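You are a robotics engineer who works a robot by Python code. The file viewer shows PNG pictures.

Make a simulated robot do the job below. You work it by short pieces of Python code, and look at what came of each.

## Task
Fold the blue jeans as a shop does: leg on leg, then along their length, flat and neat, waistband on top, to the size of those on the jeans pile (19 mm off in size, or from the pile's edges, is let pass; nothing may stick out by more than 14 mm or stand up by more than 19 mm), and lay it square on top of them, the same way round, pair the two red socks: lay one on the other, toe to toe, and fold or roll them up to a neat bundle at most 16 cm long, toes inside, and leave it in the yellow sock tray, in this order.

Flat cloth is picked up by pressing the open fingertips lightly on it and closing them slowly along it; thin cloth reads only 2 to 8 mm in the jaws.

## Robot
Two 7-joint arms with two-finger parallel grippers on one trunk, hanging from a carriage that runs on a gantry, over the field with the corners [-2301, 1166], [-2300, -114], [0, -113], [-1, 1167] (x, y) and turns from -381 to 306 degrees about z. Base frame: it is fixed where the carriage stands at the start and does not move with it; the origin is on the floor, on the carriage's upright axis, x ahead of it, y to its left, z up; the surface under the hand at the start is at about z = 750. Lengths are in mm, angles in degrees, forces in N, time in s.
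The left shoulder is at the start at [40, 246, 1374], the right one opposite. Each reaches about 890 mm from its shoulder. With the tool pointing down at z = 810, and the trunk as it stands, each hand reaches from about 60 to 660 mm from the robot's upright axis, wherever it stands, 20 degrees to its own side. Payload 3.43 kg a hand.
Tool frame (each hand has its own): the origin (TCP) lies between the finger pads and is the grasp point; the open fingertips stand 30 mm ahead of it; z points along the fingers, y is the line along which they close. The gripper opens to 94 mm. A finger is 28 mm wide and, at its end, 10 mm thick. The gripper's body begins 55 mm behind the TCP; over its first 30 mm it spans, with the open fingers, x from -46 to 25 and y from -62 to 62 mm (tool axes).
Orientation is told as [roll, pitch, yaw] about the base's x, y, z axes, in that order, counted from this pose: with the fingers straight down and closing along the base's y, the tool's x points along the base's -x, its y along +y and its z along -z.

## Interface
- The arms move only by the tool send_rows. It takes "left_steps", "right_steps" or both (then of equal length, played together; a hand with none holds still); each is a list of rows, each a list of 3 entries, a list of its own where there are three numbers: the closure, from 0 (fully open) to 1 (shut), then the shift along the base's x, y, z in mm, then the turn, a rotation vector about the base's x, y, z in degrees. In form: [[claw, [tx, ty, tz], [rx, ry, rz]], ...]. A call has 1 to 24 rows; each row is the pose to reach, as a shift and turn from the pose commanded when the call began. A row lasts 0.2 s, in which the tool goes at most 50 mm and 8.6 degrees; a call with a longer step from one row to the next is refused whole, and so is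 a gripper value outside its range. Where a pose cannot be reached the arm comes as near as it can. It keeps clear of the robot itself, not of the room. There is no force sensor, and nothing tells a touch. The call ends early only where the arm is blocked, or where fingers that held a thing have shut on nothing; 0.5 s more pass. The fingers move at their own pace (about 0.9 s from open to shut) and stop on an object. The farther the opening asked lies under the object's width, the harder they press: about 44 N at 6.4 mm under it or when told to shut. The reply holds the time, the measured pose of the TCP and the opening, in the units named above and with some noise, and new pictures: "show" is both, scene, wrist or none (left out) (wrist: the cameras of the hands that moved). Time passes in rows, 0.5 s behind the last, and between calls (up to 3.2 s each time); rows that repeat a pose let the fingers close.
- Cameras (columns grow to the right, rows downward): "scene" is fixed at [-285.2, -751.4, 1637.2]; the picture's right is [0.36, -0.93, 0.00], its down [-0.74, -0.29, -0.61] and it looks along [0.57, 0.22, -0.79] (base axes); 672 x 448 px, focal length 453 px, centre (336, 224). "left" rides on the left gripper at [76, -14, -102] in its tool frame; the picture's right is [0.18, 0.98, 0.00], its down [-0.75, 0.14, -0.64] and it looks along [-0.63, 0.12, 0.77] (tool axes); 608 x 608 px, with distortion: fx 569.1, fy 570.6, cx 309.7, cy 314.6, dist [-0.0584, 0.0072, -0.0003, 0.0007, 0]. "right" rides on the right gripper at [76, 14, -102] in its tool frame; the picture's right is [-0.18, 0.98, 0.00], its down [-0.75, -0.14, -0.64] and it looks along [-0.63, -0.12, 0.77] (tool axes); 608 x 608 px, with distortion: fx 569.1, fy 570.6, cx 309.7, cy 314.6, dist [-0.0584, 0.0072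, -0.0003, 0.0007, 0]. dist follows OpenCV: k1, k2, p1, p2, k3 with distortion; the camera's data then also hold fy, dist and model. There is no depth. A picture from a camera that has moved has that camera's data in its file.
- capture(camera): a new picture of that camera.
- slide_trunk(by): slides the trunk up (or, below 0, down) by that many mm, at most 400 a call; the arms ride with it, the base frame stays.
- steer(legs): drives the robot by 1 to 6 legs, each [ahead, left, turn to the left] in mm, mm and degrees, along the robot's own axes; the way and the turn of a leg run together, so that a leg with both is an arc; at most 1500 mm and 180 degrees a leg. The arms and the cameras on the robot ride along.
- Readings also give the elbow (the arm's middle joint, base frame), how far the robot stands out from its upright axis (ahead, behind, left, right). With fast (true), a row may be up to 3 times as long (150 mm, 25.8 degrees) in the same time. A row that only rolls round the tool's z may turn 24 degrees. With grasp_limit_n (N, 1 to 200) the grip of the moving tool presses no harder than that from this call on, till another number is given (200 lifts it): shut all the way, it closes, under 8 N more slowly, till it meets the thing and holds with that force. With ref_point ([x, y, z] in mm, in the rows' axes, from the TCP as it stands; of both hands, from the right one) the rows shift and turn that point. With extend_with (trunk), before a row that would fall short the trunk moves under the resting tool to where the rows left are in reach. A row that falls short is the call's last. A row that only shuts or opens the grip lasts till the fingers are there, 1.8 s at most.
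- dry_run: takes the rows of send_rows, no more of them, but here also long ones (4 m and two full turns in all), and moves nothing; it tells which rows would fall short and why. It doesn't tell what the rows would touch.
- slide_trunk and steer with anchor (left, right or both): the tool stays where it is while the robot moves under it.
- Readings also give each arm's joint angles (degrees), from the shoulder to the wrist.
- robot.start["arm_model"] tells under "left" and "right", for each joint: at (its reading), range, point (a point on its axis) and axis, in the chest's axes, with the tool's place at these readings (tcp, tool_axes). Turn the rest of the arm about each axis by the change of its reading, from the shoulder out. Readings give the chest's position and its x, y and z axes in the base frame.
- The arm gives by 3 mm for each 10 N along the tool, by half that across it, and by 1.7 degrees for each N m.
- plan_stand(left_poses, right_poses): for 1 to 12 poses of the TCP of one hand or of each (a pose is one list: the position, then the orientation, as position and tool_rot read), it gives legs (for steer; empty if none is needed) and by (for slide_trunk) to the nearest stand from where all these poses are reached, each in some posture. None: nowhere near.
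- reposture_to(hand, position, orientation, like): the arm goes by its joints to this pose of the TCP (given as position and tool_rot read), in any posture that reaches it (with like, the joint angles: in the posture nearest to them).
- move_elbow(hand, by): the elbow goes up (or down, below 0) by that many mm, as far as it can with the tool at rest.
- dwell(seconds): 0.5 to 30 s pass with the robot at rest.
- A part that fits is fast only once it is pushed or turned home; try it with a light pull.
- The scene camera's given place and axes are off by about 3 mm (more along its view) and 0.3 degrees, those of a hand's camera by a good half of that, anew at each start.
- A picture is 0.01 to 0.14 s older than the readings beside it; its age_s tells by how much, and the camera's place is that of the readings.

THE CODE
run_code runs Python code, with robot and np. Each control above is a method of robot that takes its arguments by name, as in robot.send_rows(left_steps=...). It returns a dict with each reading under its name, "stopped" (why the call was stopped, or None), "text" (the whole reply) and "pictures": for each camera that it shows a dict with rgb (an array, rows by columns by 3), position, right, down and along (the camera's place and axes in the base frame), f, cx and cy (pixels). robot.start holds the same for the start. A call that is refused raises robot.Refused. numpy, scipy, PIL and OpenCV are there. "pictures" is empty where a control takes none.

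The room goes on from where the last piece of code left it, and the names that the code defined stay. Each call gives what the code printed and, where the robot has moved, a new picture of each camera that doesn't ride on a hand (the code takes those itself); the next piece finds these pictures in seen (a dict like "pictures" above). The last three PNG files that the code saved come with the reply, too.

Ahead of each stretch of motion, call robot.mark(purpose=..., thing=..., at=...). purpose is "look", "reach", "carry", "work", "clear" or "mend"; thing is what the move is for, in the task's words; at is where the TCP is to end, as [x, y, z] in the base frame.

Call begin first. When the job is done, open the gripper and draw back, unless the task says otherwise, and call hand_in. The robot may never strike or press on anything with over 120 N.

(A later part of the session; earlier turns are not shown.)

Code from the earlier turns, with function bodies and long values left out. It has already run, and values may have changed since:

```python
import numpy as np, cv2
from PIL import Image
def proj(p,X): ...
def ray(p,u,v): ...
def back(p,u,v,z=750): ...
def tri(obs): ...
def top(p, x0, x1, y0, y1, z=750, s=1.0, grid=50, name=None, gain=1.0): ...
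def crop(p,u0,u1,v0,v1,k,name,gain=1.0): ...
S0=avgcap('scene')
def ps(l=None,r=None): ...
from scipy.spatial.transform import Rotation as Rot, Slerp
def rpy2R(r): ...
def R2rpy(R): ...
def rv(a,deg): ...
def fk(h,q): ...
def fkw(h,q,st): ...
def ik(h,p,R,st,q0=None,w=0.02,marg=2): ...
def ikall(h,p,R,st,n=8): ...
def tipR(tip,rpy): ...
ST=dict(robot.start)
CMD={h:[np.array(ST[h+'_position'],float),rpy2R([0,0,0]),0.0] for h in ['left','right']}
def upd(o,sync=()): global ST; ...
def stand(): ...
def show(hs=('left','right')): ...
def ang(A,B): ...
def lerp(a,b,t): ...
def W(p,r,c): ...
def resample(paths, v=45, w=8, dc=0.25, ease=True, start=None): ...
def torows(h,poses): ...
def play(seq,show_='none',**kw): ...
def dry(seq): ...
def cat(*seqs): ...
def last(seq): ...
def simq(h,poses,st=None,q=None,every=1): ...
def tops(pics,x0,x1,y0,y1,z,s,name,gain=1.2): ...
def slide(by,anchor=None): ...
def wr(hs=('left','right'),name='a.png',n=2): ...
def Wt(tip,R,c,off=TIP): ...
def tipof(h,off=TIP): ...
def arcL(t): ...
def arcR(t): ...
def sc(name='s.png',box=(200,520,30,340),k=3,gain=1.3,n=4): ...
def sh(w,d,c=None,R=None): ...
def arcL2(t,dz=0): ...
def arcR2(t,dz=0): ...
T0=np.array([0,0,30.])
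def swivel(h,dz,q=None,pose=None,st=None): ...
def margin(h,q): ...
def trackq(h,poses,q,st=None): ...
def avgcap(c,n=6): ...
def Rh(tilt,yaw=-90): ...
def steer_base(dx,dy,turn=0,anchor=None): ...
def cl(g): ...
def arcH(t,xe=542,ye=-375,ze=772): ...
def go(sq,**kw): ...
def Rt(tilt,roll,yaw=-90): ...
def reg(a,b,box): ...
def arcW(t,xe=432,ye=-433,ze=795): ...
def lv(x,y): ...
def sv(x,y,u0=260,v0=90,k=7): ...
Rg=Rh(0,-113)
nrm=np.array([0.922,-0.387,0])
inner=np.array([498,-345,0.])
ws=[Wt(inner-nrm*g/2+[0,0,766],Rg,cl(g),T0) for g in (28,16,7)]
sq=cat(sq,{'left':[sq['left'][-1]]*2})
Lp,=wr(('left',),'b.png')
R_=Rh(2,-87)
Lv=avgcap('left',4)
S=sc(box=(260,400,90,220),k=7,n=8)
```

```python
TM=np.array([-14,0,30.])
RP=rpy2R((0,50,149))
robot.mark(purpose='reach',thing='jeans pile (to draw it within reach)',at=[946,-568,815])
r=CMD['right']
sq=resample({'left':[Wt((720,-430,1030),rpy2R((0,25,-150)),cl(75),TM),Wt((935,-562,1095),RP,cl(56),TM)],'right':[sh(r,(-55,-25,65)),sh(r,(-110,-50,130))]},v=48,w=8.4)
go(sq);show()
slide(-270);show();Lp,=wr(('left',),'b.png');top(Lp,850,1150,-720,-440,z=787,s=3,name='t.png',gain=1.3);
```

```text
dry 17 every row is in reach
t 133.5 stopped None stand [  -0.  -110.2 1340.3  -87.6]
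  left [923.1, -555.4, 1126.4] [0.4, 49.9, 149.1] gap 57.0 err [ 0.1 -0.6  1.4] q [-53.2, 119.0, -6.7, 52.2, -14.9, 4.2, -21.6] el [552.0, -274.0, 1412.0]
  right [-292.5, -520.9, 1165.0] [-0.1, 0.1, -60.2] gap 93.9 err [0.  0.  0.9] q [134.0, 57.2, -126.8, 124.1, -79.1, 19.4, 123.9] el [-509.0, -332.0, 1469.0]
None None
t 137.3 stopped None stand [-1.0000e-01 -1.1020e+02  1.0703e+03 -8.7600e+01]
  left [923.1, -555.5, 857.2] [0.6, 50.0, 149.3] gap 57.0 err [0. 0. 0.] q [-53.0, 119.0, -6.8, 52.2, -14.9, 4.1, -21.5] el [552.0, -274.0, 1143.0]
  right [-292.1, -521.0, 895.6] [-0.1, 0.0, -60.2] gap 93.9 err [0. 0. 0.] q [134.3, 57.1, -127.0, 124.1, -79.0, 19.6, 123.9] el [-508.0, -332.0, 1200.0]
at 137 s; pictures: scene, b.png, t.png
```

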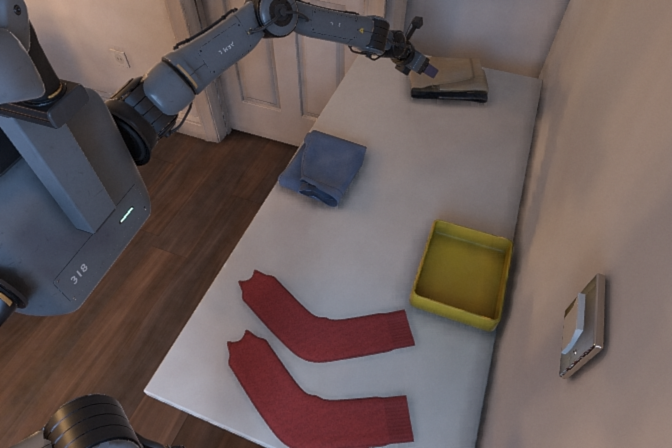

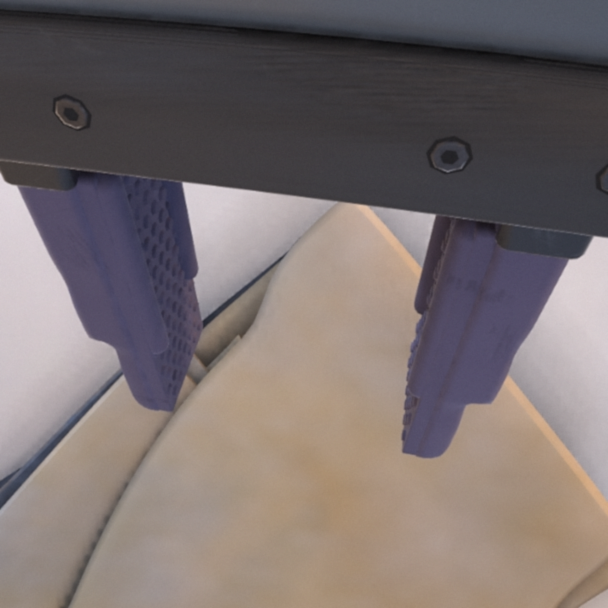

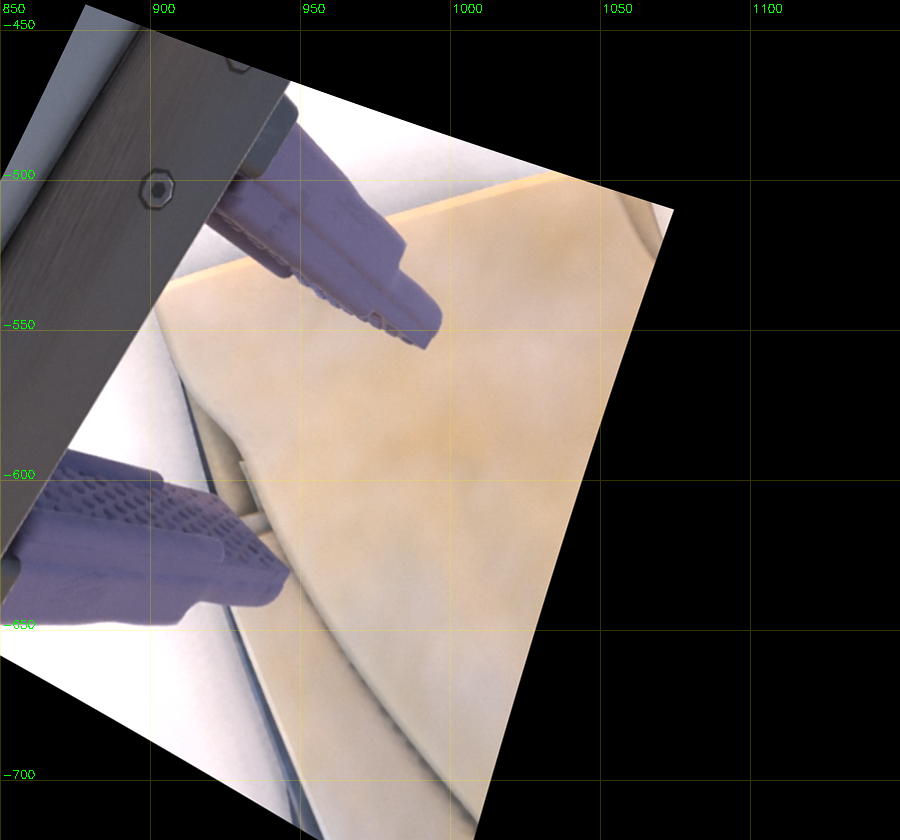

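```python
Sa=avgcap('scene',6)
go(resample({'left':[Wt((962,-579,803),RP,cl(56),TM),Wt((966,-581,787),RP,cl(56),TM)]},v=[25,7]));print(tipof('left',TM));show(('left',))
for z in (783,779,775):
    e=tipof('left',TM)[2]-(CMD['left'][0]+RP@TM)[2]
    if e>3: break
    play(resample({'left':[Wt((966,-581,z),RP,cl(56),TM)]},v=7));print(z,tipof('left',TM))
show(('left',));Lp,=wr(('left',),'b.png')
```

```text
dry 5 left hand would fall short: row 2, 3, 4, 5 (row 2: joint 1 at its end (1 is at the shoulder); short by 13.0 mm and 0.0 degrees; another posture of the arm reaches the last pose; with extend_with the robot looks for a place from which the rows are in reach)
Traceback (most recent call last):
  File "code51", line 3, in <module>
    go(resample({'left':[Wt((962,-579,803),RP,cl(56),TM),Wt((966,-581,787),RP,cl(56),TM)]},v=[25,7]));print(tipof('left',TM));show(('left',))
    ~~^^^^^^^^^^^^^^^^^^^^^^^^^^^^^^^^^^^^^^^^^^^^^^^^^^^^^^^^^^^^^^^^^^^^^^^^^^^^^^^^^^^^^^^^^^^^^^^
  File "code33", line 4, in go
    if 'every row' not in o['text']: raise SystemExit('not in reach')
                                     ^^^^^^^^^^^^^^^^^^^^^^^^^^^^^^^^
SystemExit: not in reach
at 137 s; pictures: scene
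```

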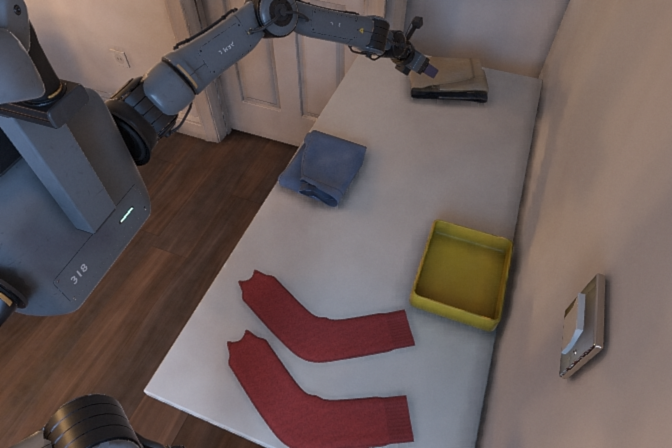

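```python
ws=[Wt((950,-572,820),RP,cl(56),TM),Wt((966,-581,782),RP,cl(56),TM),Wt((626,-596,782),RP,cl(56),TM),Wt((626,-590,850),RP,cl(56),TM)]
poses=resample({'left':ws[1:]},v=50,start={'left':ws[0]})['left']
seenq=[]
for e,a,q,el in ikall('left',ws[0][0],ws[0][1],stand(),30):
    if e>1 or any(np.abs(q-s).max()<18 for s in seenq): continue
    seenq.append(q);w_,mm,ez,qs=trackq('left',poses,q);print(q,el,'worst',round(w_,1),'margin',round(mm),'elbow z',round(ez),qs[-1].round(),fkw('left',qs[-1],stand())[2][3].round())
for dz in (-60,-120,-160):
    q=swivel('left',dz);w_,mm,ez,qs=trackq('left',poses,q);print('  worst',round(w_,1),'margin',round(mm),'elbow z',round(ez),qs[-1].round())
```

```text
[ 73.  73. -72.  35. -37. -16. -81.] [ 568. -250. 1042.] worst 0.1 margin 2 elbow z 1026 [ 94.  78. -93. 104. -82. -48. -11.] [ 577. -224. 1075.]
[ 104.   70. -134.   39.  -30.   -1.  -53.] [ 565. -263. 1082.] worst 0.0 margin 7 elbow z 1062 [ 118.   76. -122.  105.  -77.  -45.   -9.] [ 574. -227. 1106.]
[ 86.  73. -97.  36. -36. -10. -71.] [ 568. -254. 1057.] worst 0.0 margin 2 elbow z 1041 [ 94.  78. -93. 104. -82. -48. -11.] [ 577. -224. 1075.]
[101.  42. 126.  40.  25.   4.  43.] [ 503. -363. 1095.] worst 0.0 margin 9 elbow z 1066 [124.  -9. 134. 112.   7. -15.  48.] [ 229. -433. 1242.]
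[  51.   70.  -29.   36.  -37.  -29. -102.] [ 565. -245. 1009.] worst 0.2 margin 2 elbow z 972 [ 94.  78. -93. 104. -82. -48. -11.] [ 577. -224. 1075.]
[  37.   54.   24.   42.  -18.  -50. -150.] [ 534. -266.  937.] worst 0.0 margin 19 elbow z 807 [   9.   36.   17.  112.   -4.  -92. -134.] [ 458. -202.  811.]
[ 59.  72. -47.  35. -37. -23. -93.] [ 567. -247. 1024.] worst 0.1 margin 2 elbow z 1007 [ 94.  78. -93. 104. -82. -48. -11.] [ 577. -224. 1075.]
[110.  48. 145.  43.  11.   9.  19.] [ 519. -339. 1118.] worst 0.0 margin 2 elbow z 1080 [130.  -3. 141. 112.  -1. -15.  43.] [ 262. -415. 1269.]
[ 67.  37.  64.  37.  33. -37. 119.] [ 482. -370.  982.] worst 0.0 margin 6 elbow z 861 [ 55. -14.  50. 106.  70. -39.  91.] [ 198. -428.  897.]
[-64. 120.  -0.  43. -14.   8. -20.] [ 549. -291. 1116.] worst 19.0 margin 2 elbow z 1114 [-32. 134.   1. 109. -50. -27.   9.] [ 499. -279. 1253.]
[ 52.  40.  47.  42.  18. -49. 152.] [ 490. -338.  936.] worst 0.0 margin 2 elbow z 779 [ 45.  -4.  35. 104.  82. -48.  98.] [ 250. -397.  848.]
[  41.   65.   -4.   38.  -33.  -38. -118.] [ 558. -246.  981.] worst 0.0 margin 21 elbow z 806 [ 17.  30.  28. 108. -57. -94. -98.] [ 435. -243.  806.]
swivel [-65. 105.  40.  49. -32.  -7. -54.] [ 574. -232. 1093.]
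  worst 19.0 margin 2 elbow z 1114 [-32. 134.   1. 109. -50. -27.   9.]
swivel [-65. 105.  40.  49. -32.  -7. -54.] [ 574. -232. 1093.]
  worst 19.0 margin 2 elbow z 1114 [-32. 134.   1. 109. -50. -27.   9.]
swivel [-65. 105.  40.  49. -32.  -7. -54.] [ 574. -232. 1093.]
  worst 19.0 margin 2 elbow z 1114 [-32. 134.   1. 109. -50. -27.   9.]
at 137 s; pictures: none, as the robot has not moved
```

```python
g=Wt((945,-568,845),RP,cl(56),TM)
q1,e,a,el=ik('left',g[0],g[1],stand(),[100,72,-128,40,-30,-2,-55]);print(q1.round(),e,a,el)
q0=np.array(ST['left_joint angles'])
for t in np.linspace(0,1,9):
    p,R,pts=fkw('left',q0+(q1-q0)*t,stand());print(round(t,2),(p+R@TM).round(),R2rpy(R).round(),pts[3].round())
```

```text
[ 108.   74. -128.   43.  -35.   -6.  -60.] 0.003247021581874348 0.00034619547583652956 [ 570.8885253  -243.91082156 1088.75005224]
0.0 [ 935. -562.  827.] [  1.  50. 149.] [ 552. -274. 1142.]
0.12 [1009. -461.  887.] [  1.  55. 158.] [ 567. -218. 1158.]
0.25 [1044. -366.  884.] [  3.  55. 167.] [ 577. -169. 1148.]
0.38 [1047. -308.  836.] [  4.  52. 173.] [ 584. -138. 1119.]
0.5 [1029. -303.  774.] [  5.  47. 174.] [ 587. -132. 1084.]
0.62 [ 999. -346.  727.] [  6.  43. 171.] [ 587. -148. 1056.]
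0.75 [ 970. -420.  718.] [  6.  42. 165.] [ 584. -179. 1044.]
0.88 [ 950. -502.  757.] [  4.  45. 158.] [ 579. -215. 1055.]
1.0 [ 945. -568.  845.] [  0.  50. 149.] [ 571. -244. 1089.]
at 137 s; pictures: none, as the robot has not moved
```

```python
slide(-100,'left');show()
sqa=resample({'left':[Wt((960,-578,803),RP,cl(56),TM),Wt((964,-580,787),RP,cl(56),TM)]},v=[25,7])
dry(cat(sqa,resample({'left':[Wt((964,-580,778),RP,cl(56),TM),Wt((626,-596,780),RP,cl(56),TM)]},start=last(sqa))))
go(sqa);print(tipof('left',TM))
for z in (783,779,775):
    e=tipof('left',TM)[2]-(CMD['left'][0]+RP@TM)[2]
    if e>3: break
    play(resample({'left':[Wt((964,-580,z),RP,cl(56),TM)]},v=7));print(z,tipof('left',TM))
show(('left',));Lp,=wr(('left',),'b.png')
```

```text
None None
t 139.3 stopped None stand [-2.000e-01 -1.099e+02  9.710e+02 -8.760e+01]
  left [923.1, -554.7, 856.8] [0.6, 49.9, 149.3] gap 57.0 err [0. 0. 0.] q [-37.0, 122.9, -14.4, 54.1, -21.6, 10.2, -25.4] el [542.0, -258.0, 1094.0]
  right [-292.2, -520.9, 800.0] [-1.1, 0.2, -60.5] gap 93.6 err [0. 0. 0.] q [134.7, 56.5, -126.7, 124.3, -79.6, 19.4, 124.7] el [-506.0, -333.0, 1104.0]
dry 14 every row is in reach
dry 5 every row is in reach
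!! off by 6.9 left
[ 965.77471275 -583.16490398  793.31507608]
t 140.8 stopped None stand [ 5.000e-01 -1.106e+02  9.709e+02 -8.760e+01]
  left [953.4, -575.7, 823.1] [0.0, 50.9, 148.9] gap 57.0 err [ 1.4 -2.9  6.1] q [-59.6, 122.5, -4.2, 36.7, -14.9, 16.5, -20.2] el [542.0, -299.0, 1035.0]
at 141 s; pictures: scene, b.png
```

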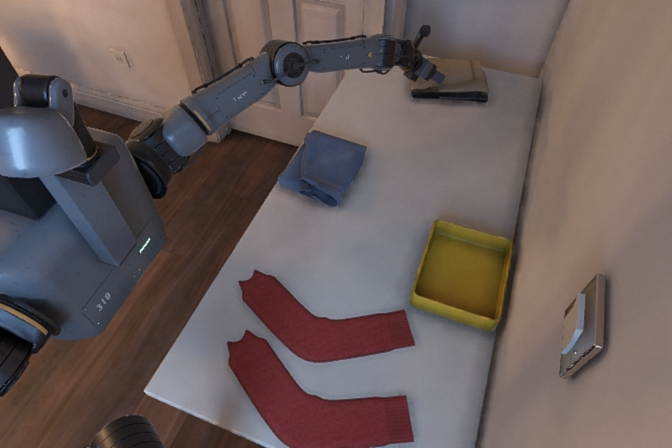

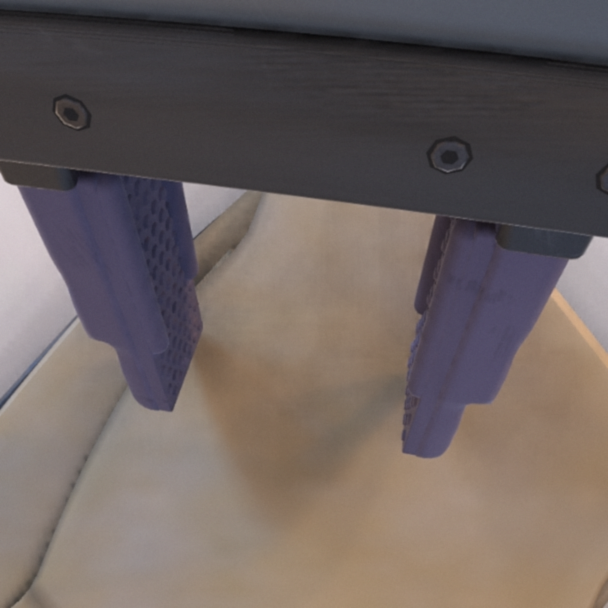

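```python
Rx=avgcap('right',2)
robot.mark(purpose='mend',thing='right hand: lift off what it touched',at=[-292,-521,900])
play(resample({'right':[W((-292,-521,900),(0,0,-60),0)],'left':[Wt((964,-580,789.5),RP,cl(56),TM)]},v=35));show()
Ry=avgcap('right',2)
Image.fromarray(np.hstack([Rx['rgb'][::-1,::-1],Ry['rgb'][::-1,::-1]])).save('a.png')
```

```text
t 142.5 stopped None stand [   1.  -110.6  970.   -87.6]
  left [954.2, -574.4, 824.4] [0.0, 50.7, 148.9] gap 57.0 err [ 2.2 -1.6  4.9] q [-59.2, 122.5, -4.4, 36.7, -15.1, 16.9, -20.4] el [542.0, -297.9, 1035.0]
  right [-291.9, -521.6, 894.9] [1.0, -0.4, -59.8] gap 93.9 err [ 0.1 -0.6 -5.1] q [150.5, 52.3, -130.8, 119.4, -83.0, 34.9, 118.8] el [-492.0, -300.0, 1157.0]
at 143 s; pictures: scene, a.png
```

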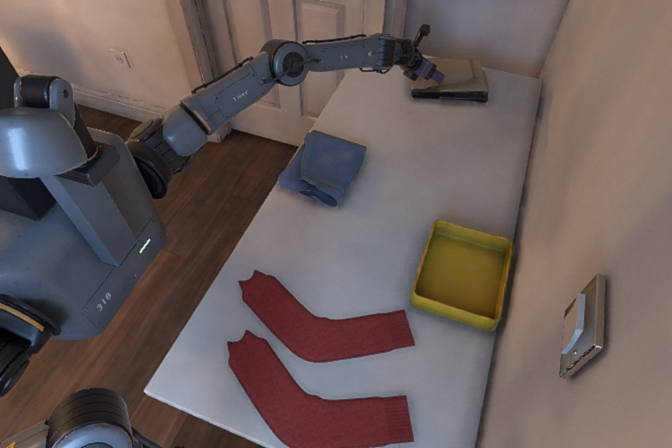

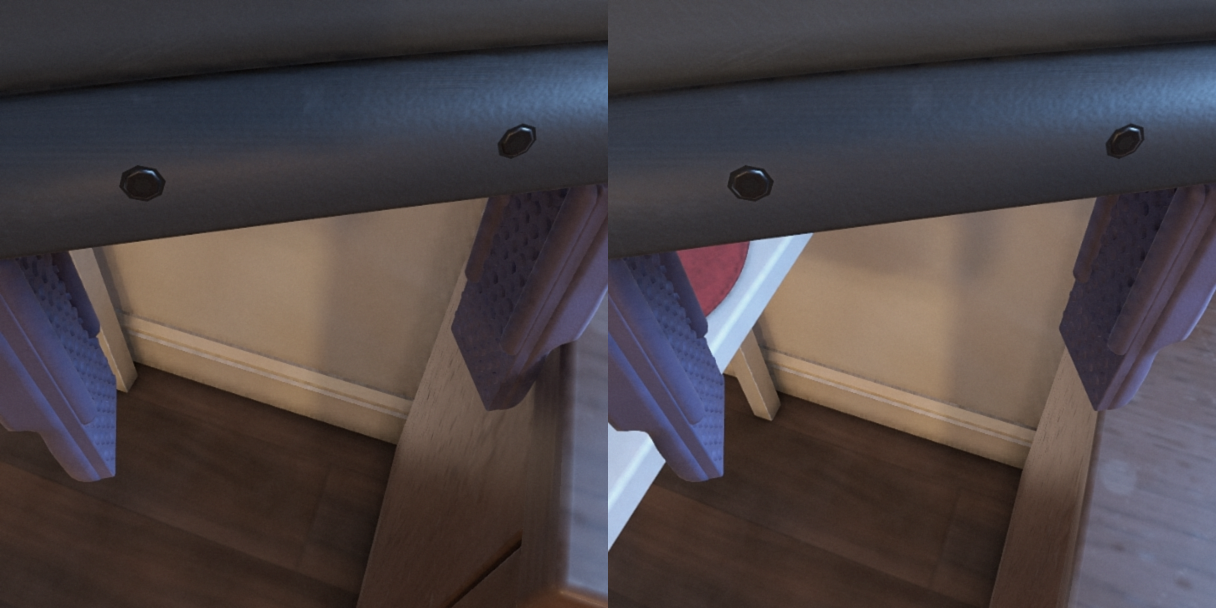

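```python
upd(ST,['right'])
robot.mark(purpose='carry',thing='jeans pile (drawn within reach)',at=[614,-590,820])
go(resample({'left':[Wt((914,-582,789.5),RP,cl(56),TM)]},v=14));show(('left',));Lq,=wr(('left',),'b.png');Sb=avgcap('scene',6)
tops([Sa,Sb],800,1160,-820,-440,790,2,'t.png',1.4)
```

```text
dry 5 every row is in reach
t 143.9 stopped None stand [ 9.000e-01 -1.105e+02  9.700e+02 -8.760e+01]
  left [903.1, -576.6, 824.0] [-0.5, 50.8, 148.5] gap 57.0 err [ 1.1 -1.8  4.5] q [-42.0, 123.6, -10.8, 57.2, -21.6, 4.5, -22.6] el [539.0, -273.0, 1085.0]
at 144 s; pictures: scene, b.png, t.png
```

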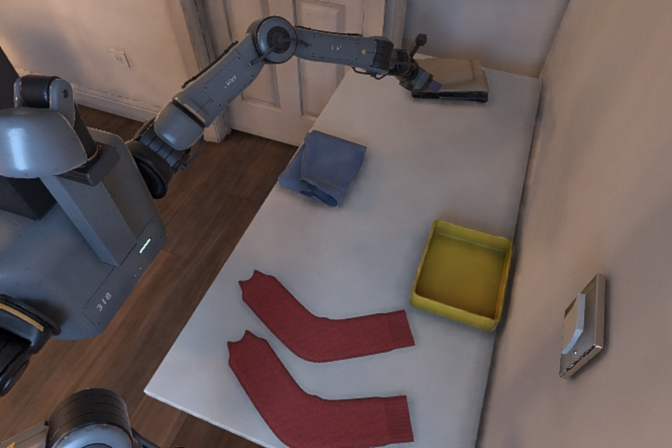

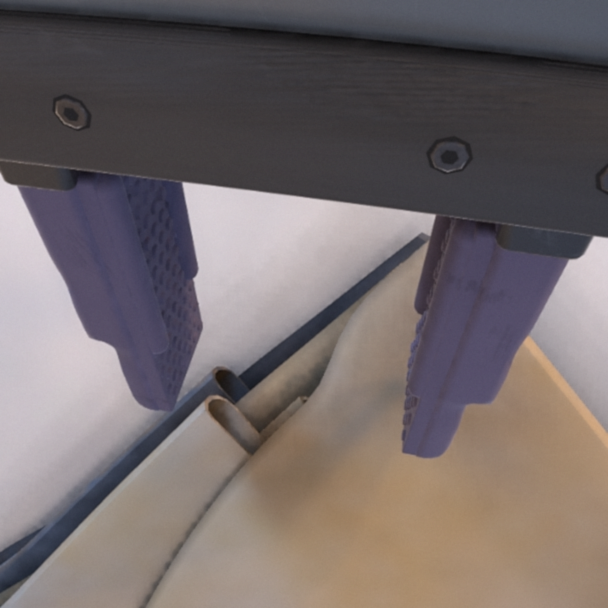

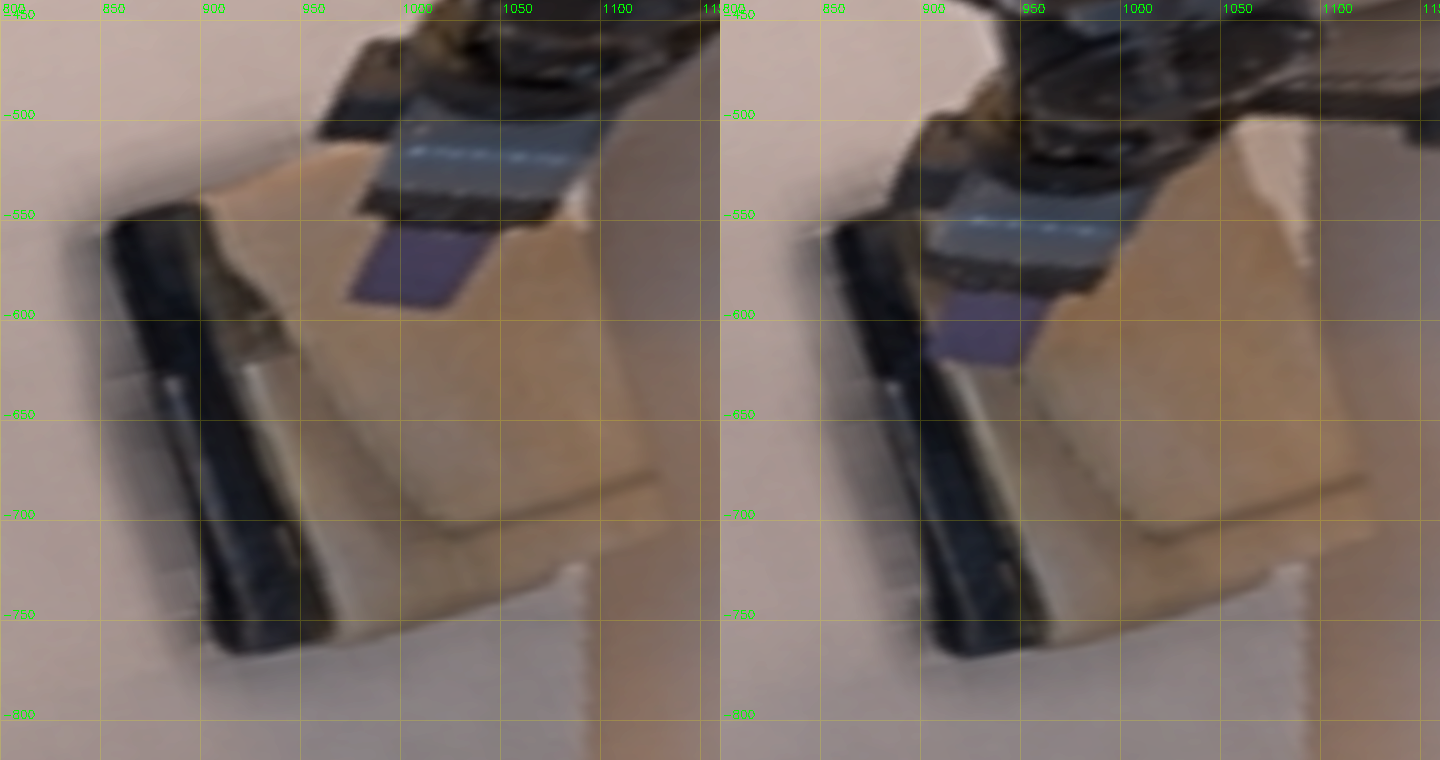

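```python
def Rd(head,slope,roll=0):
    # fingers along heading, slope deg below level, camera on top; roll about the fingers
    R=rpy2R((0,90-slope,head+180));return R@rv([0,0,1],roll)
print(Rd(-45,15,20).round(2))
robot.mark(purpose='reach',thing='jeans pile: far corner',at=[1030,-520,815])
sq=resample({'left':[Wt((925,-570,825),RP,cl(70),TM),Wt((950,-530,850),Rd(-33,30),0,TM)],'right':[W((-240,-545,935),Rot.from_rotvec([-.12,0,0]).as_matrix()@rpy2R((0,0,-60)),0),W((-60,-630,1000),rv([1,0,0],-35)@rpy2R((0,0,-60)),0)]},v=40)
go(sq);show()
Lp=avgcap('left',3);Sc=avgcap('scene',8)
Image.fromarray(Lp['rgb'][::-1,::-1]).save('a.png')
tops([Lp],880,1160,-720,-440,790,3,'t.png',1.2)
for n,b,z in [('tan waistband',(462,476,62,82),787),('tan right end',(476,492,72,92),780),('tan notch',(432,446,82,92),780),('dark right',(474,492,95,106),755),('dark notch',(430,448,93,104),755),('table corner',(530,548,70,90),750)]:
    try:
        d,cc=reg(S0,Sc,b);u,v=(b[0]+b[1])/2,(b[2]+b[3])/2
        print(n,d.round(2),round(cc,3),(back(Sc,u+d[0],v+d[1],z)-back(Sc,u,v,z)).round(1))
    except Exception as e: print(n,'fail')
Image.fromarray(np.vstack([np.array(Image.fromarray(np.clip(p['rgb'][45:115,390:510]*1.5,0,255).astype(np.uint8)).resize((960,560),Image.BICUBIC)) for p in (S0,Sc)])).save('s.png')
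```

```text
[[-0.07 -0.73  0.68]
 [-0.41 -0.6  -0.68]
 [ 0.91 -0.33 -0.26]]
dry 8 every row is in reach
t 146.1 stopped None stand [-1.000e-01 -1.102e+02  9.701e+02 -8.760e+01]
  left [934.1, -520.4, 876.6] [0.1, 59.8, 147.2] gap 93.9 err [ 0.  -0.7 -0.5] q [-19.1, 119.9, -27.3, 65.3, -15.0, -3.4, -31.4] el [551.0, -204.0, 1109.0]
  right [-60.6, -629.2, 999.7] [-19.2, -29.5, -54.6] gap 93.9 err [-0.6  0.8 -0.3] q [146.8, 19.4, -114.4, 106.6, -69.5, 15.1, 147.0] el [-322.0, -355.0, 1238.0]
tan waistband [ 1.61 -0.96] 0.984 [ 7.1 -3.8  0. ]
tan right end [ 1.27 -0.79] 0.96 [ 5.7 -3.   0. ]
tan notch [ 0.97 -1.01] 0.979 [ 6.3 -1.6  0. ]
dark right [ 1.06 -0.88] 0.977 [ 5.6 -2.3  0. ]
dark notch [ 0.7  -1.17] 0.973 [ 6.7 -0.6  0. ]
table corner [ 0.04 -0.02] 0.959 [ 0.2 -0.1  0. ]
at 146 s; pictures: scene, a.png, t.png, s.png
```

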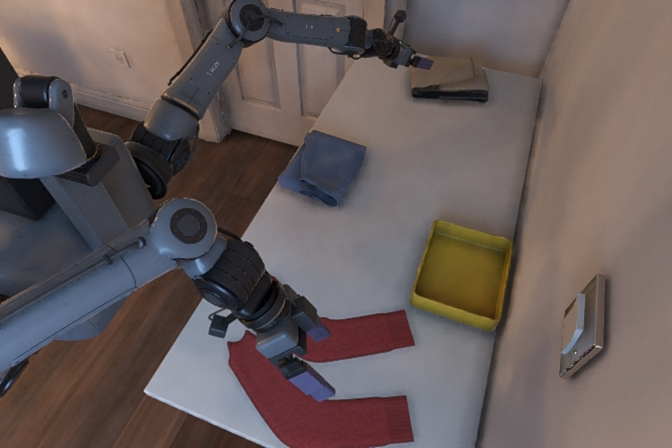

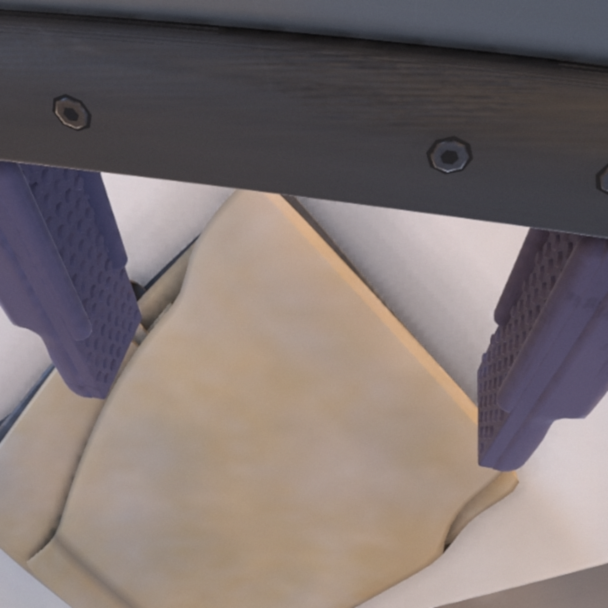

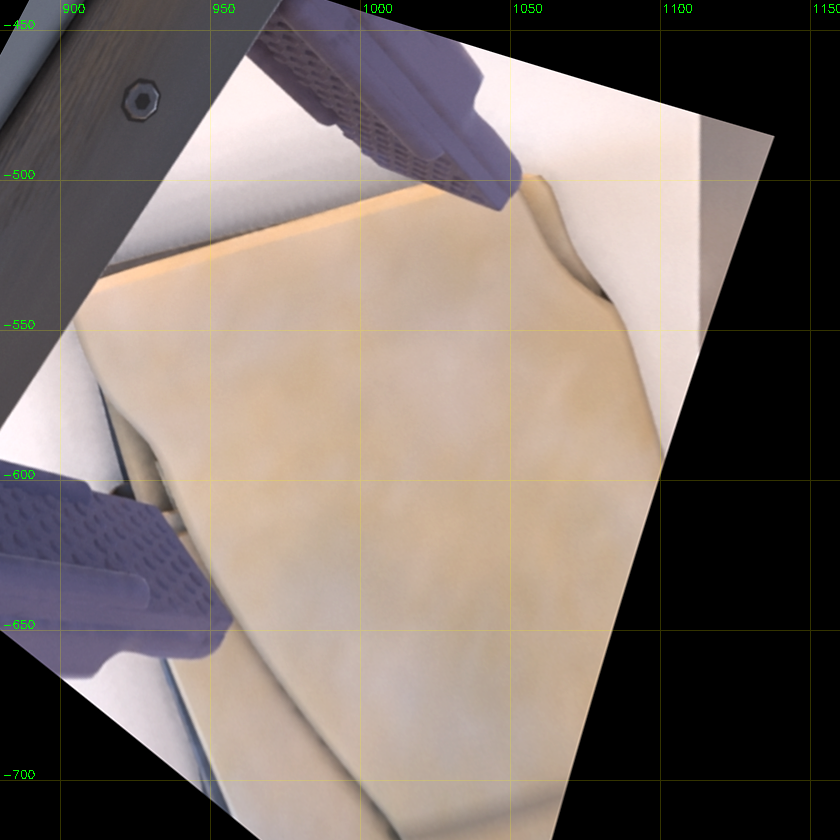

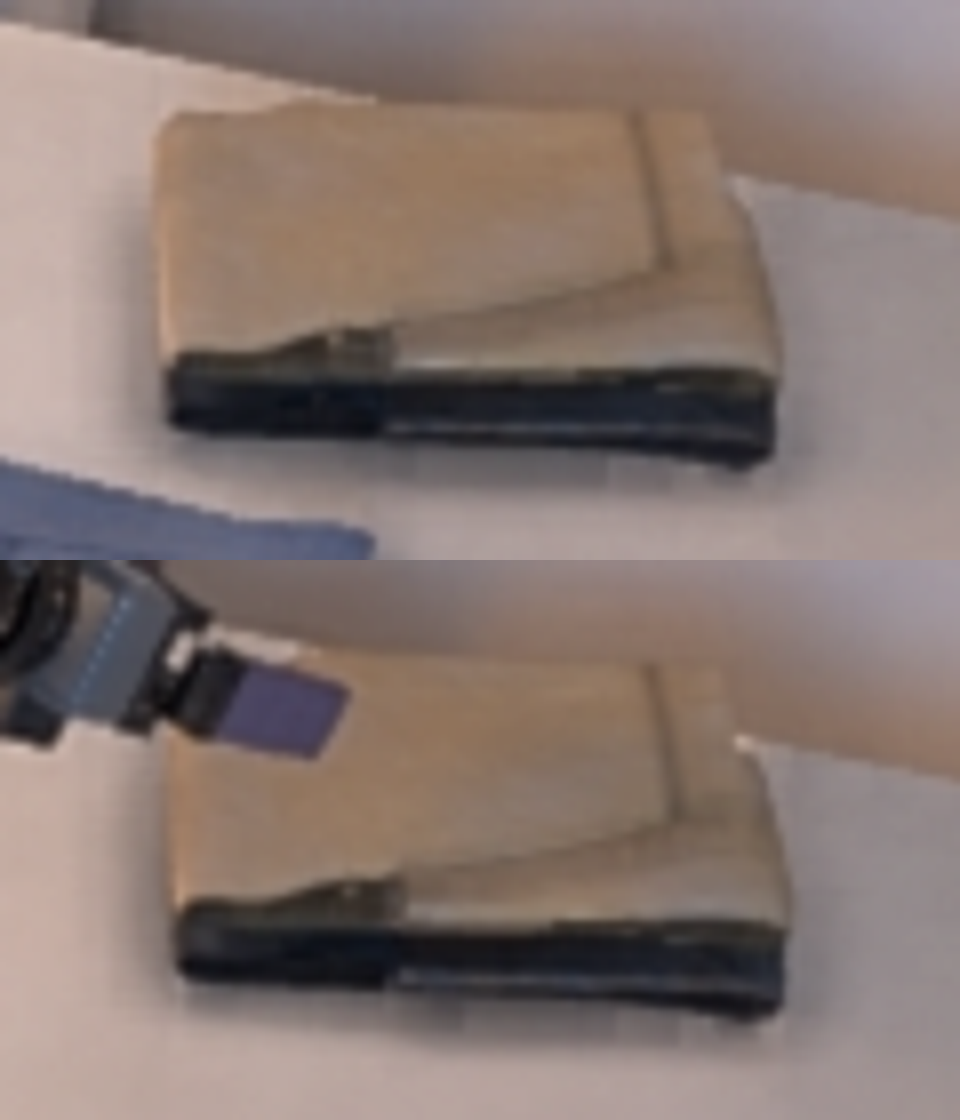

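```python
KO=np.array([-14,-47,30.])
for head,slope in [(-45,15),(-40,15),(-40,12),(-35,15),(-50,12)]:
    R=Rd(head,slope,-20);f=np.array([np.cos(np.radians(head)),np.sin(np.radians(head)),0]);n=np.array([-f[1],f[0],0])
    K=np.array([1075,-492,778.])+18*f+5*n
    g=Wt(K,R,0,KO);wz=g[0]-190*R[:,2]
    body=[g[0]+R@np.array([x,y,z]) for x in(-46,25) for y in(-62,62) for z in(-55,-85)]
    print(head,slope,'K',K.round(),'wrist',wz.round(),'R',round(np.hypot(wz[0],wz[1]+110),1),'inner tip',(g[0]+R@np.array([-14,47,30])).round(),'body low',[b.round().tolist() for b in body if b[2]<800])
R=Rd(-42,15,-20);g=Wt((1091,-500,778),R,0,KO)
for hd,z in [(-101,870),(-105,880),(-110,880),(-105,920)]:
    q=np.array(ST['left_joint angles']);st=(0,-110,z,hd)
    for p_,R_,c_ in resample({'left':[g]},v=30)['left']: q,e,a,el=ik('left',p_,R_,st,q,marg=1)
    print(hd,z,round(e,1),q.round(),el.round())
```

```text
-45 15 K [1091. -501.  778.] wrist [ 919. -384.  863.] R 958.5 inner tip [1035. -570.  809.] body low [[1029.0, -434.0, 766.0], [1009.0, -414.0, 774.0]]
-40 15 K [1092. -500.  778.] wrist [ 910. -398.  863.] R 954.3 inner tip [1042. -573.  809.] body low [[1024.0, -439.0, 766.0], [1002.0, -420.0, 774.0]]
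-40 12 K [1092. -500.  778.] wrist [ 907. -395.  852.] R 950.4 inner tip [1040. -572.  809.] body low [[1025.0, -439.0, 761.0], [1002.0, -420.0, 767.0]]
-35 15 K [1093. -498.  778.] wrist [ 902. -413.  863.] R 951.7 inner tip [1049. -575.  809.] body low [[1020.0, -443.0, 766.0], [996.0, -427.0, 774.0]]
-50 12 K [1090. -503.  778.] wrist [ 926. -368.  852.] R 961.0 inner tip [1027. -564.  809.] body low [[1035.0, -431.0, 761.0], [1016.0, -409.0, 767.0]]
-101 870 2.8 [  2.  93. -33.  12.   0.  23. -42.] [ 562. -287.  869.]
-105 880 4.6 [  77.   95. -106.   10.    0.   24.  -45.] [ 556. -299.  872.]
-110 880 8.4 [  85.  102. -112.   10.   -0.   25.  -47.] [ 549. -310.  871.]
-105 920 6.4 [ 116.   96. -139.   11.    0.   23.  -51.] [ 555. -298.  893.]
at 146 s; pictures: none, as the robot has not moved
```

```python
steer_base(0,0,-13.2,'left');slide(-85,'left');show()
D=np.array([1075,-492,778.])
for head,slope,ov in [(-40,15,14),(-36,15,14),(-33,15,14),(-33,13,14),(-33,13,10),(-30,12,10)]:
    R=Rd(head,slope,-20);f=np.array([np.cos(np.radians(head)),np.sin(np.radians(head)),0]);n=np.array([-f[1],f[0],0])
    K=D+ov*f+5*n;g=Wt(K,R,0,KO);wz=g[0]-190*R[:,2]
    print(head,slope,ov,round(np.hypot(wz[0],wz[1]+110),1),end=' ');dry(resample({'left':[Wt(K-35*f+8*n+[0,0,25],R,0,KO),g]},v=[35,15]))
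```

```text
steer None None
None None
t 150.4 stopped None stand [  -0.  -110.   884.7 -100.8]
  left [933.8, -521.1, 877.8] [-0.3, 60.1, 146.7] gap 93.9 err [0. 0. 0.] q [7.7, 129.6, -65.3, 67.9, -8.9, 5.9, -26.3] el [511.0, -235.0, 1079.0]
  right [-178.1, -600.8, 915.9] [-19.3, -29.5, -68.0] gap 93.9 err [0. 0. 0.] q [147.0, 19.4, -114.3, 106.4, -69.8, 15.4, 146.9] el [-369.0, -274.0, 1154.0]
-40 15 14 950.6 dry 7 every row is in reach
-36 15 14 948.2 dry 7 every row is in reach
-33 15 14 947.2 dry 8 every row is in reach
-33 13 14 944.5 dry 8 every row is in reach
-33 13 10 940.6 dry 8 every row is in reach
-30 12 10 938.8 dry 8 every row is in reach
at 150 s; pictures: scene
```

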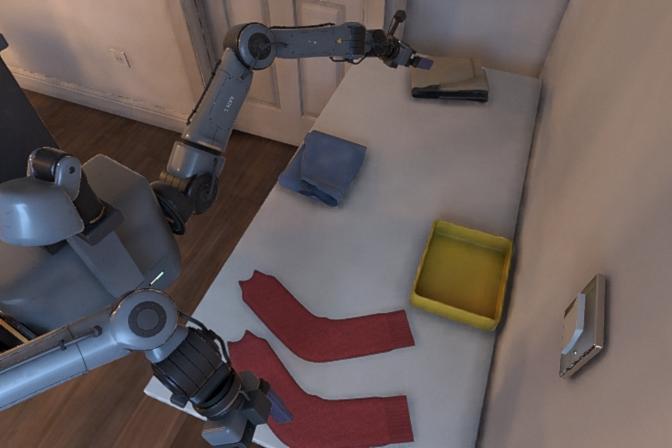

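```python
def uv2(a): return np.array([np.cos(np.radians(a)),np.sin(np.radians(a)),0])
head=-37;R=Rd(head,14,-20);f=uv2(head);n=uv2(head+90)
K=np.array([1075,-492,776.])+15*f+6*n
go(resample({'left':[Wt(K-40*f+12*n+[0,0,25],R,0,KO),Wt(K-15*f+4*n+[0,0,3],R,0,KO),Wt(K,R,0,KO)]},v=[35,20,10]));show(('left',));print(K,tipof('left',KO))
def pileview(name='t.png',box=(860,1180,-800,-420)):
    Lp=avgcap('left',2);Sc=avgcap('scene',5)
    Image.fromarray(Lp['rgb'][::-1,::-1]).save('a.png');tops([Lp,Sc],*box,790,2.4,name,1.3);return Lp,Sc
Lp,Sc=pileview()
```

```text
dry 8 every row is in reach
t 152.5 stopped None stand [-2.000e-01 -1.100e+02  8.847e+02 -1.008e+02]
  left [1048.7, -514.1, 809.9] [53.3, 65.6, -161.3] gap 93.9 err [-0.6  0.3 -1.7] q [21.9, 94.7, -63.3, 20.4, 3.9, 12.9, -31.5] el [566.0, -272.0, 889.9]
[1090.59042279 -496.23541229  776.        ] [1089.89972415 -495.89466613  774.17677857]
at 152 s; pictures: scene, a.png, t.png
```

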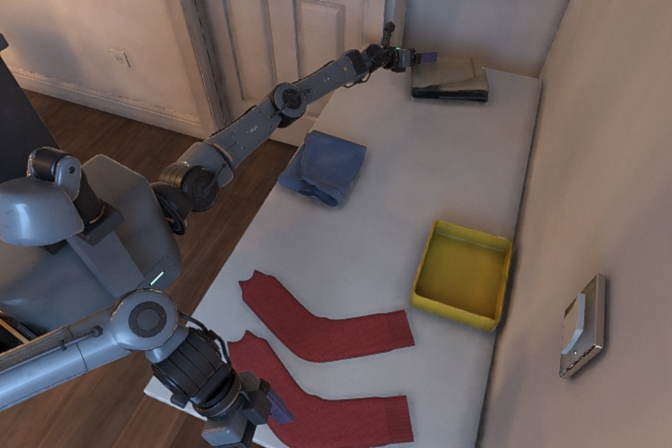

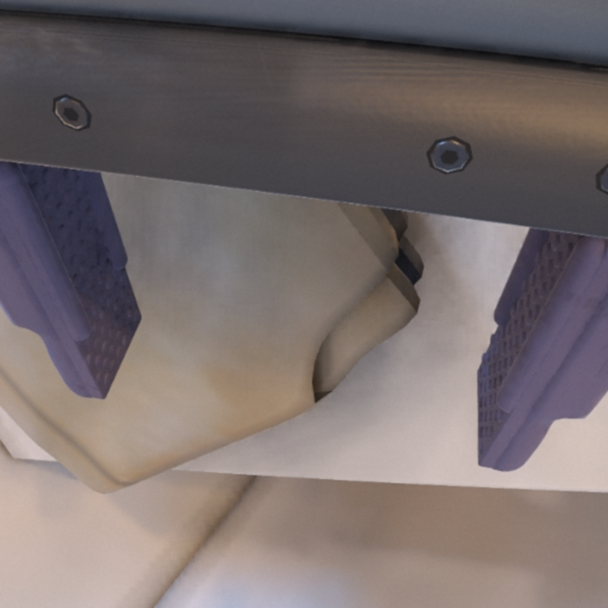

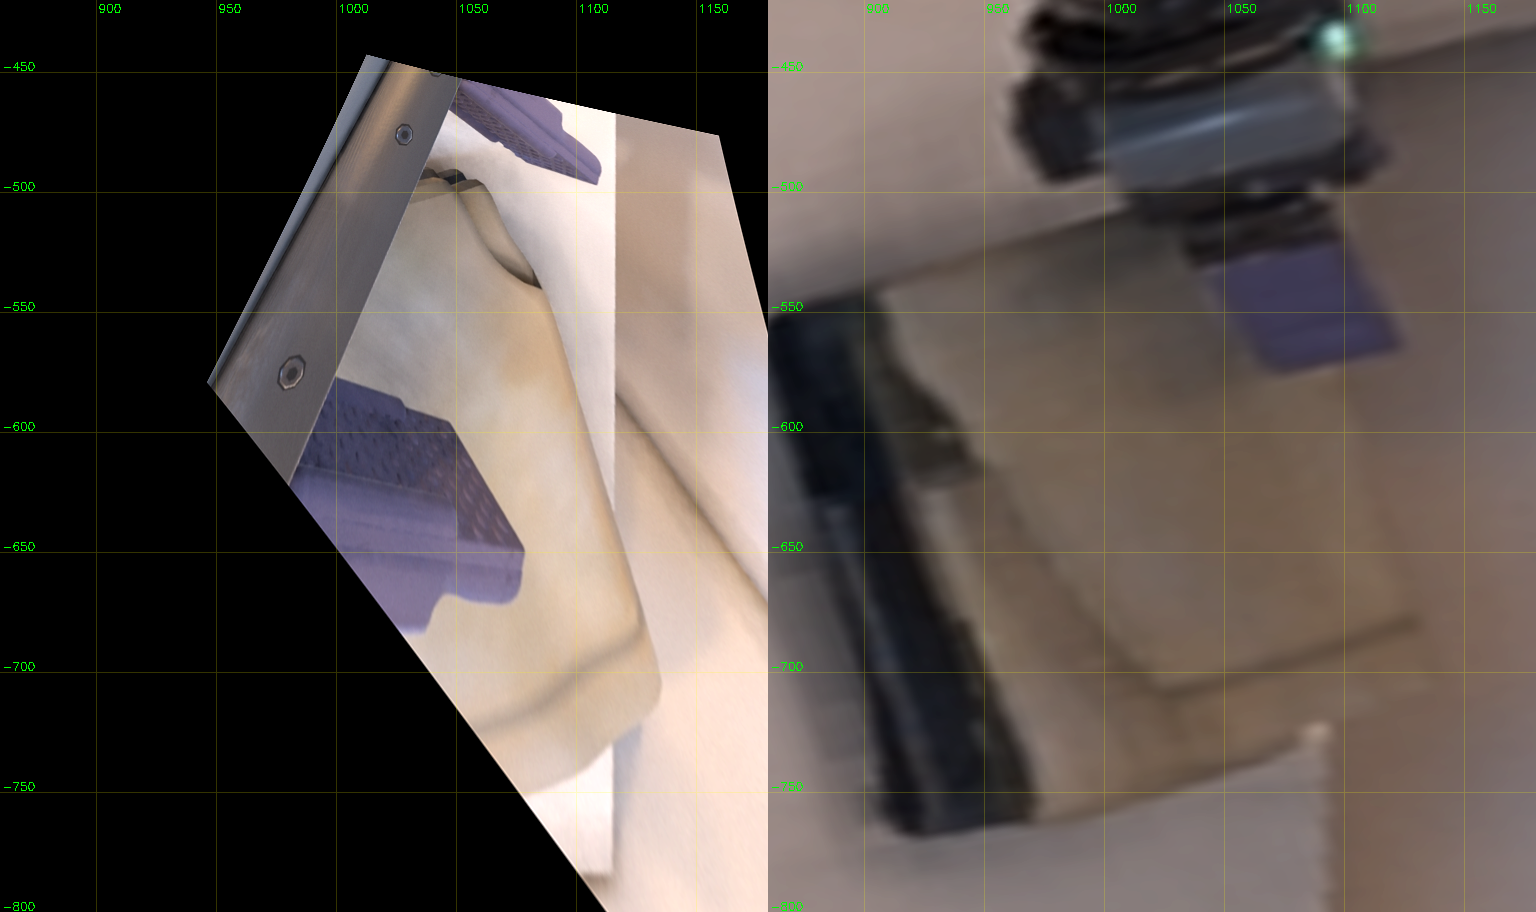

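```python
def hook(Dp,head,ov,slope=14,roll=-20,z=777):
    K=np.array([Dp[0],Dp[1],z])+ov*uv2(head);g=Wt(K,Rd(head,slope,roll),0,KO);wz=g[0]-190*g[1][:,2]
    print('  wrist R',round(np.hypot(wz[0],wz[1]+110),1));return g
robot.mark(purpose='carry',thing='jeans pile (drawn within reach)',at=[900,-560,812])
go(resample({'left':[hook((1075,-492),-37,17),hook((1062,-499),-42,21),hook((1048,-505),-49,24),hook((1033,-509),-56,26)]},v=9,w=4));show(('left',))
Lp,Sc=pileview(box=(820,1140,-820,-420))
```

```text
wrist R 948.6
  wrist R 944.9
  wrist R 942.2
  wrist R 939.6
dry 7 every row is in reach
t 154.3 stopped None stand [ 4.000e-01 -1.099e+02  8.847e+02 -1.008e+02]
  left [1002.7, -533.8, 811.5] [53.9, 65.9, -179.7] gap 93.9 err [ 0.1  0.5 -1.1] q [36.3, 95.9, -94.4, 20.3, 30.0, 22.4, -15.7] el [569.0, -256.0, 886.0]
at 154 s; pictures: scene, a.png, t.png
```

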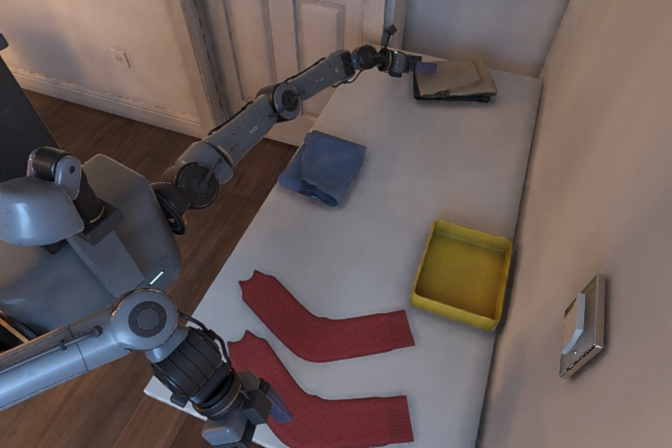

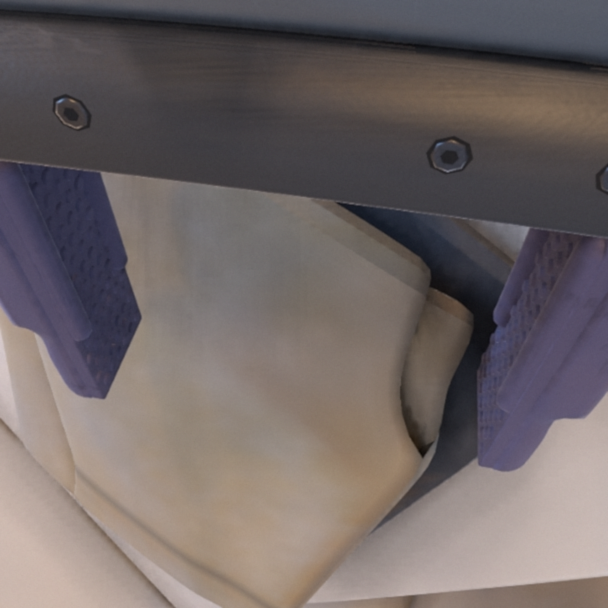

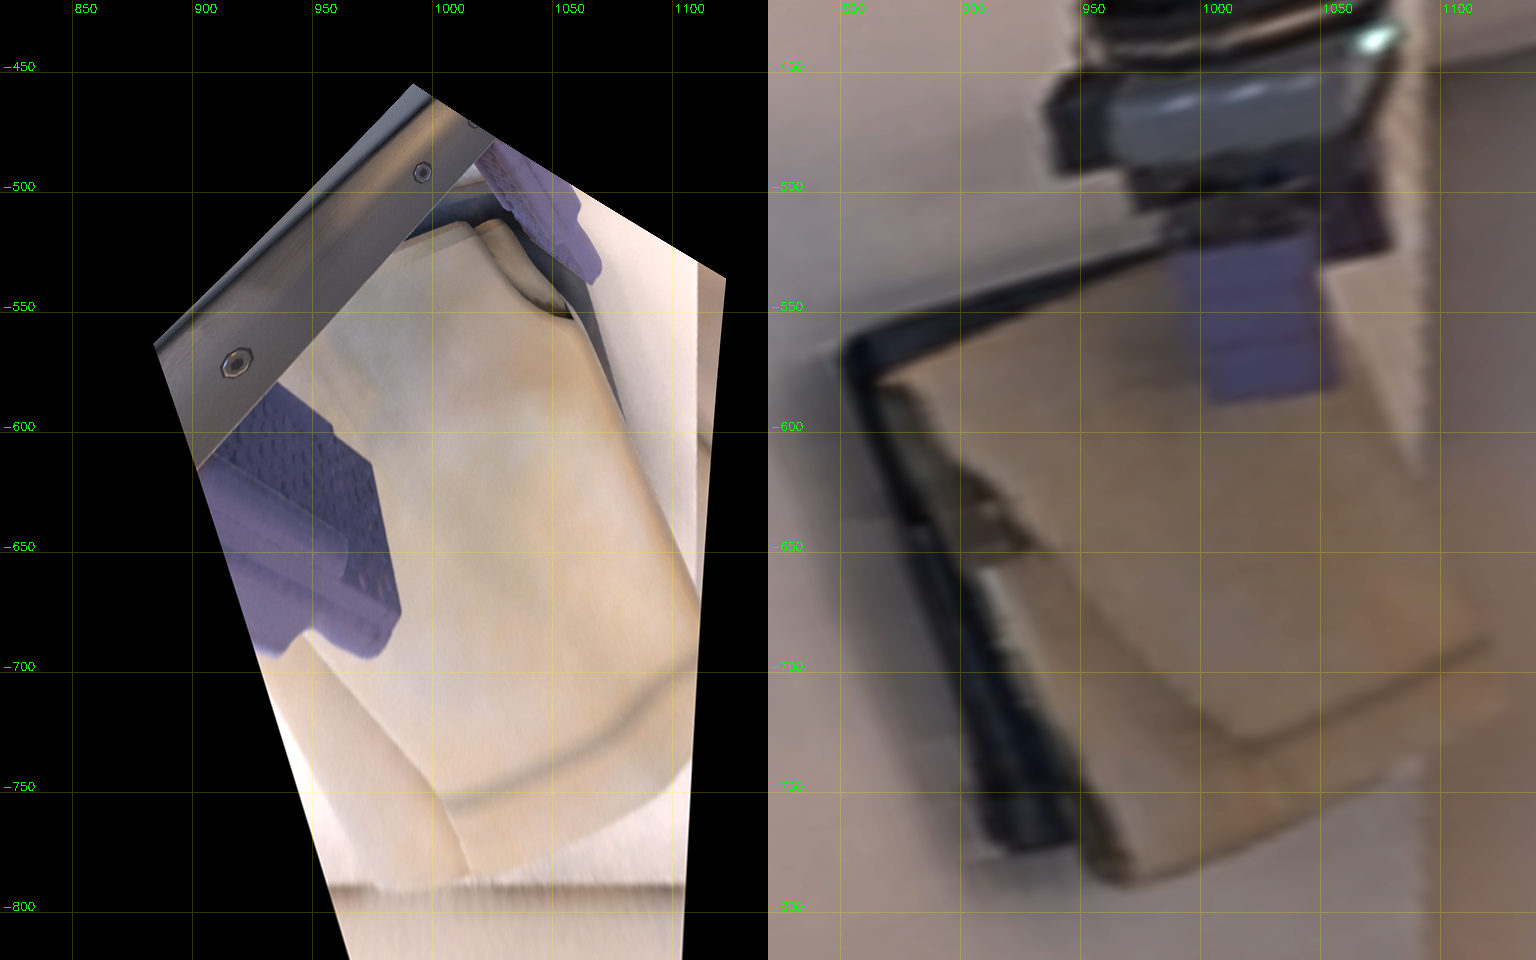

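```python
robot.mark(purpose='mend',thing='jeans pile: hook the bottom garment',at=[1050,-465,815])
sq=resample({'left':[Wt((1054,-519,786),Rd(-52,13,-30),0,KO),Wt((1058,-495,790),Rd(-42,11,-60),0,KO),Wt((1058,-472,778),Rd(-34,9,-90),0,KO)]},v=20)
go(sq);show(('left',));print(tipof('left',KO))
Lp=avgcap('left',3);Sc=avgcap('scene',6);Image.fromarray(Lp['rgb']).save('a.png');tops([Lp,Sc],840,1160,-820,-420,768,2.4,'t.png',1.6)
```

```text
dry 11 every row is in reach
t 156.9 stopped None stand [ 1.000e-01 -1.101e+02  8.847e+02 -1.008e+02]
  left [1047.2, -448.0, 827.6] [80.9, 0.0, -123.9] gap 93.9 err [-0.2 -0.1 -1.5] q [62.1, 109.4, -94.9, 42.9, 5.7, 0.9, 29.2] el [572.0, -184.0, 921.0]
[1057.80869865 -471.99596987  776.44680907]
at 157 s; pictures: scene, a.png, t.png
```

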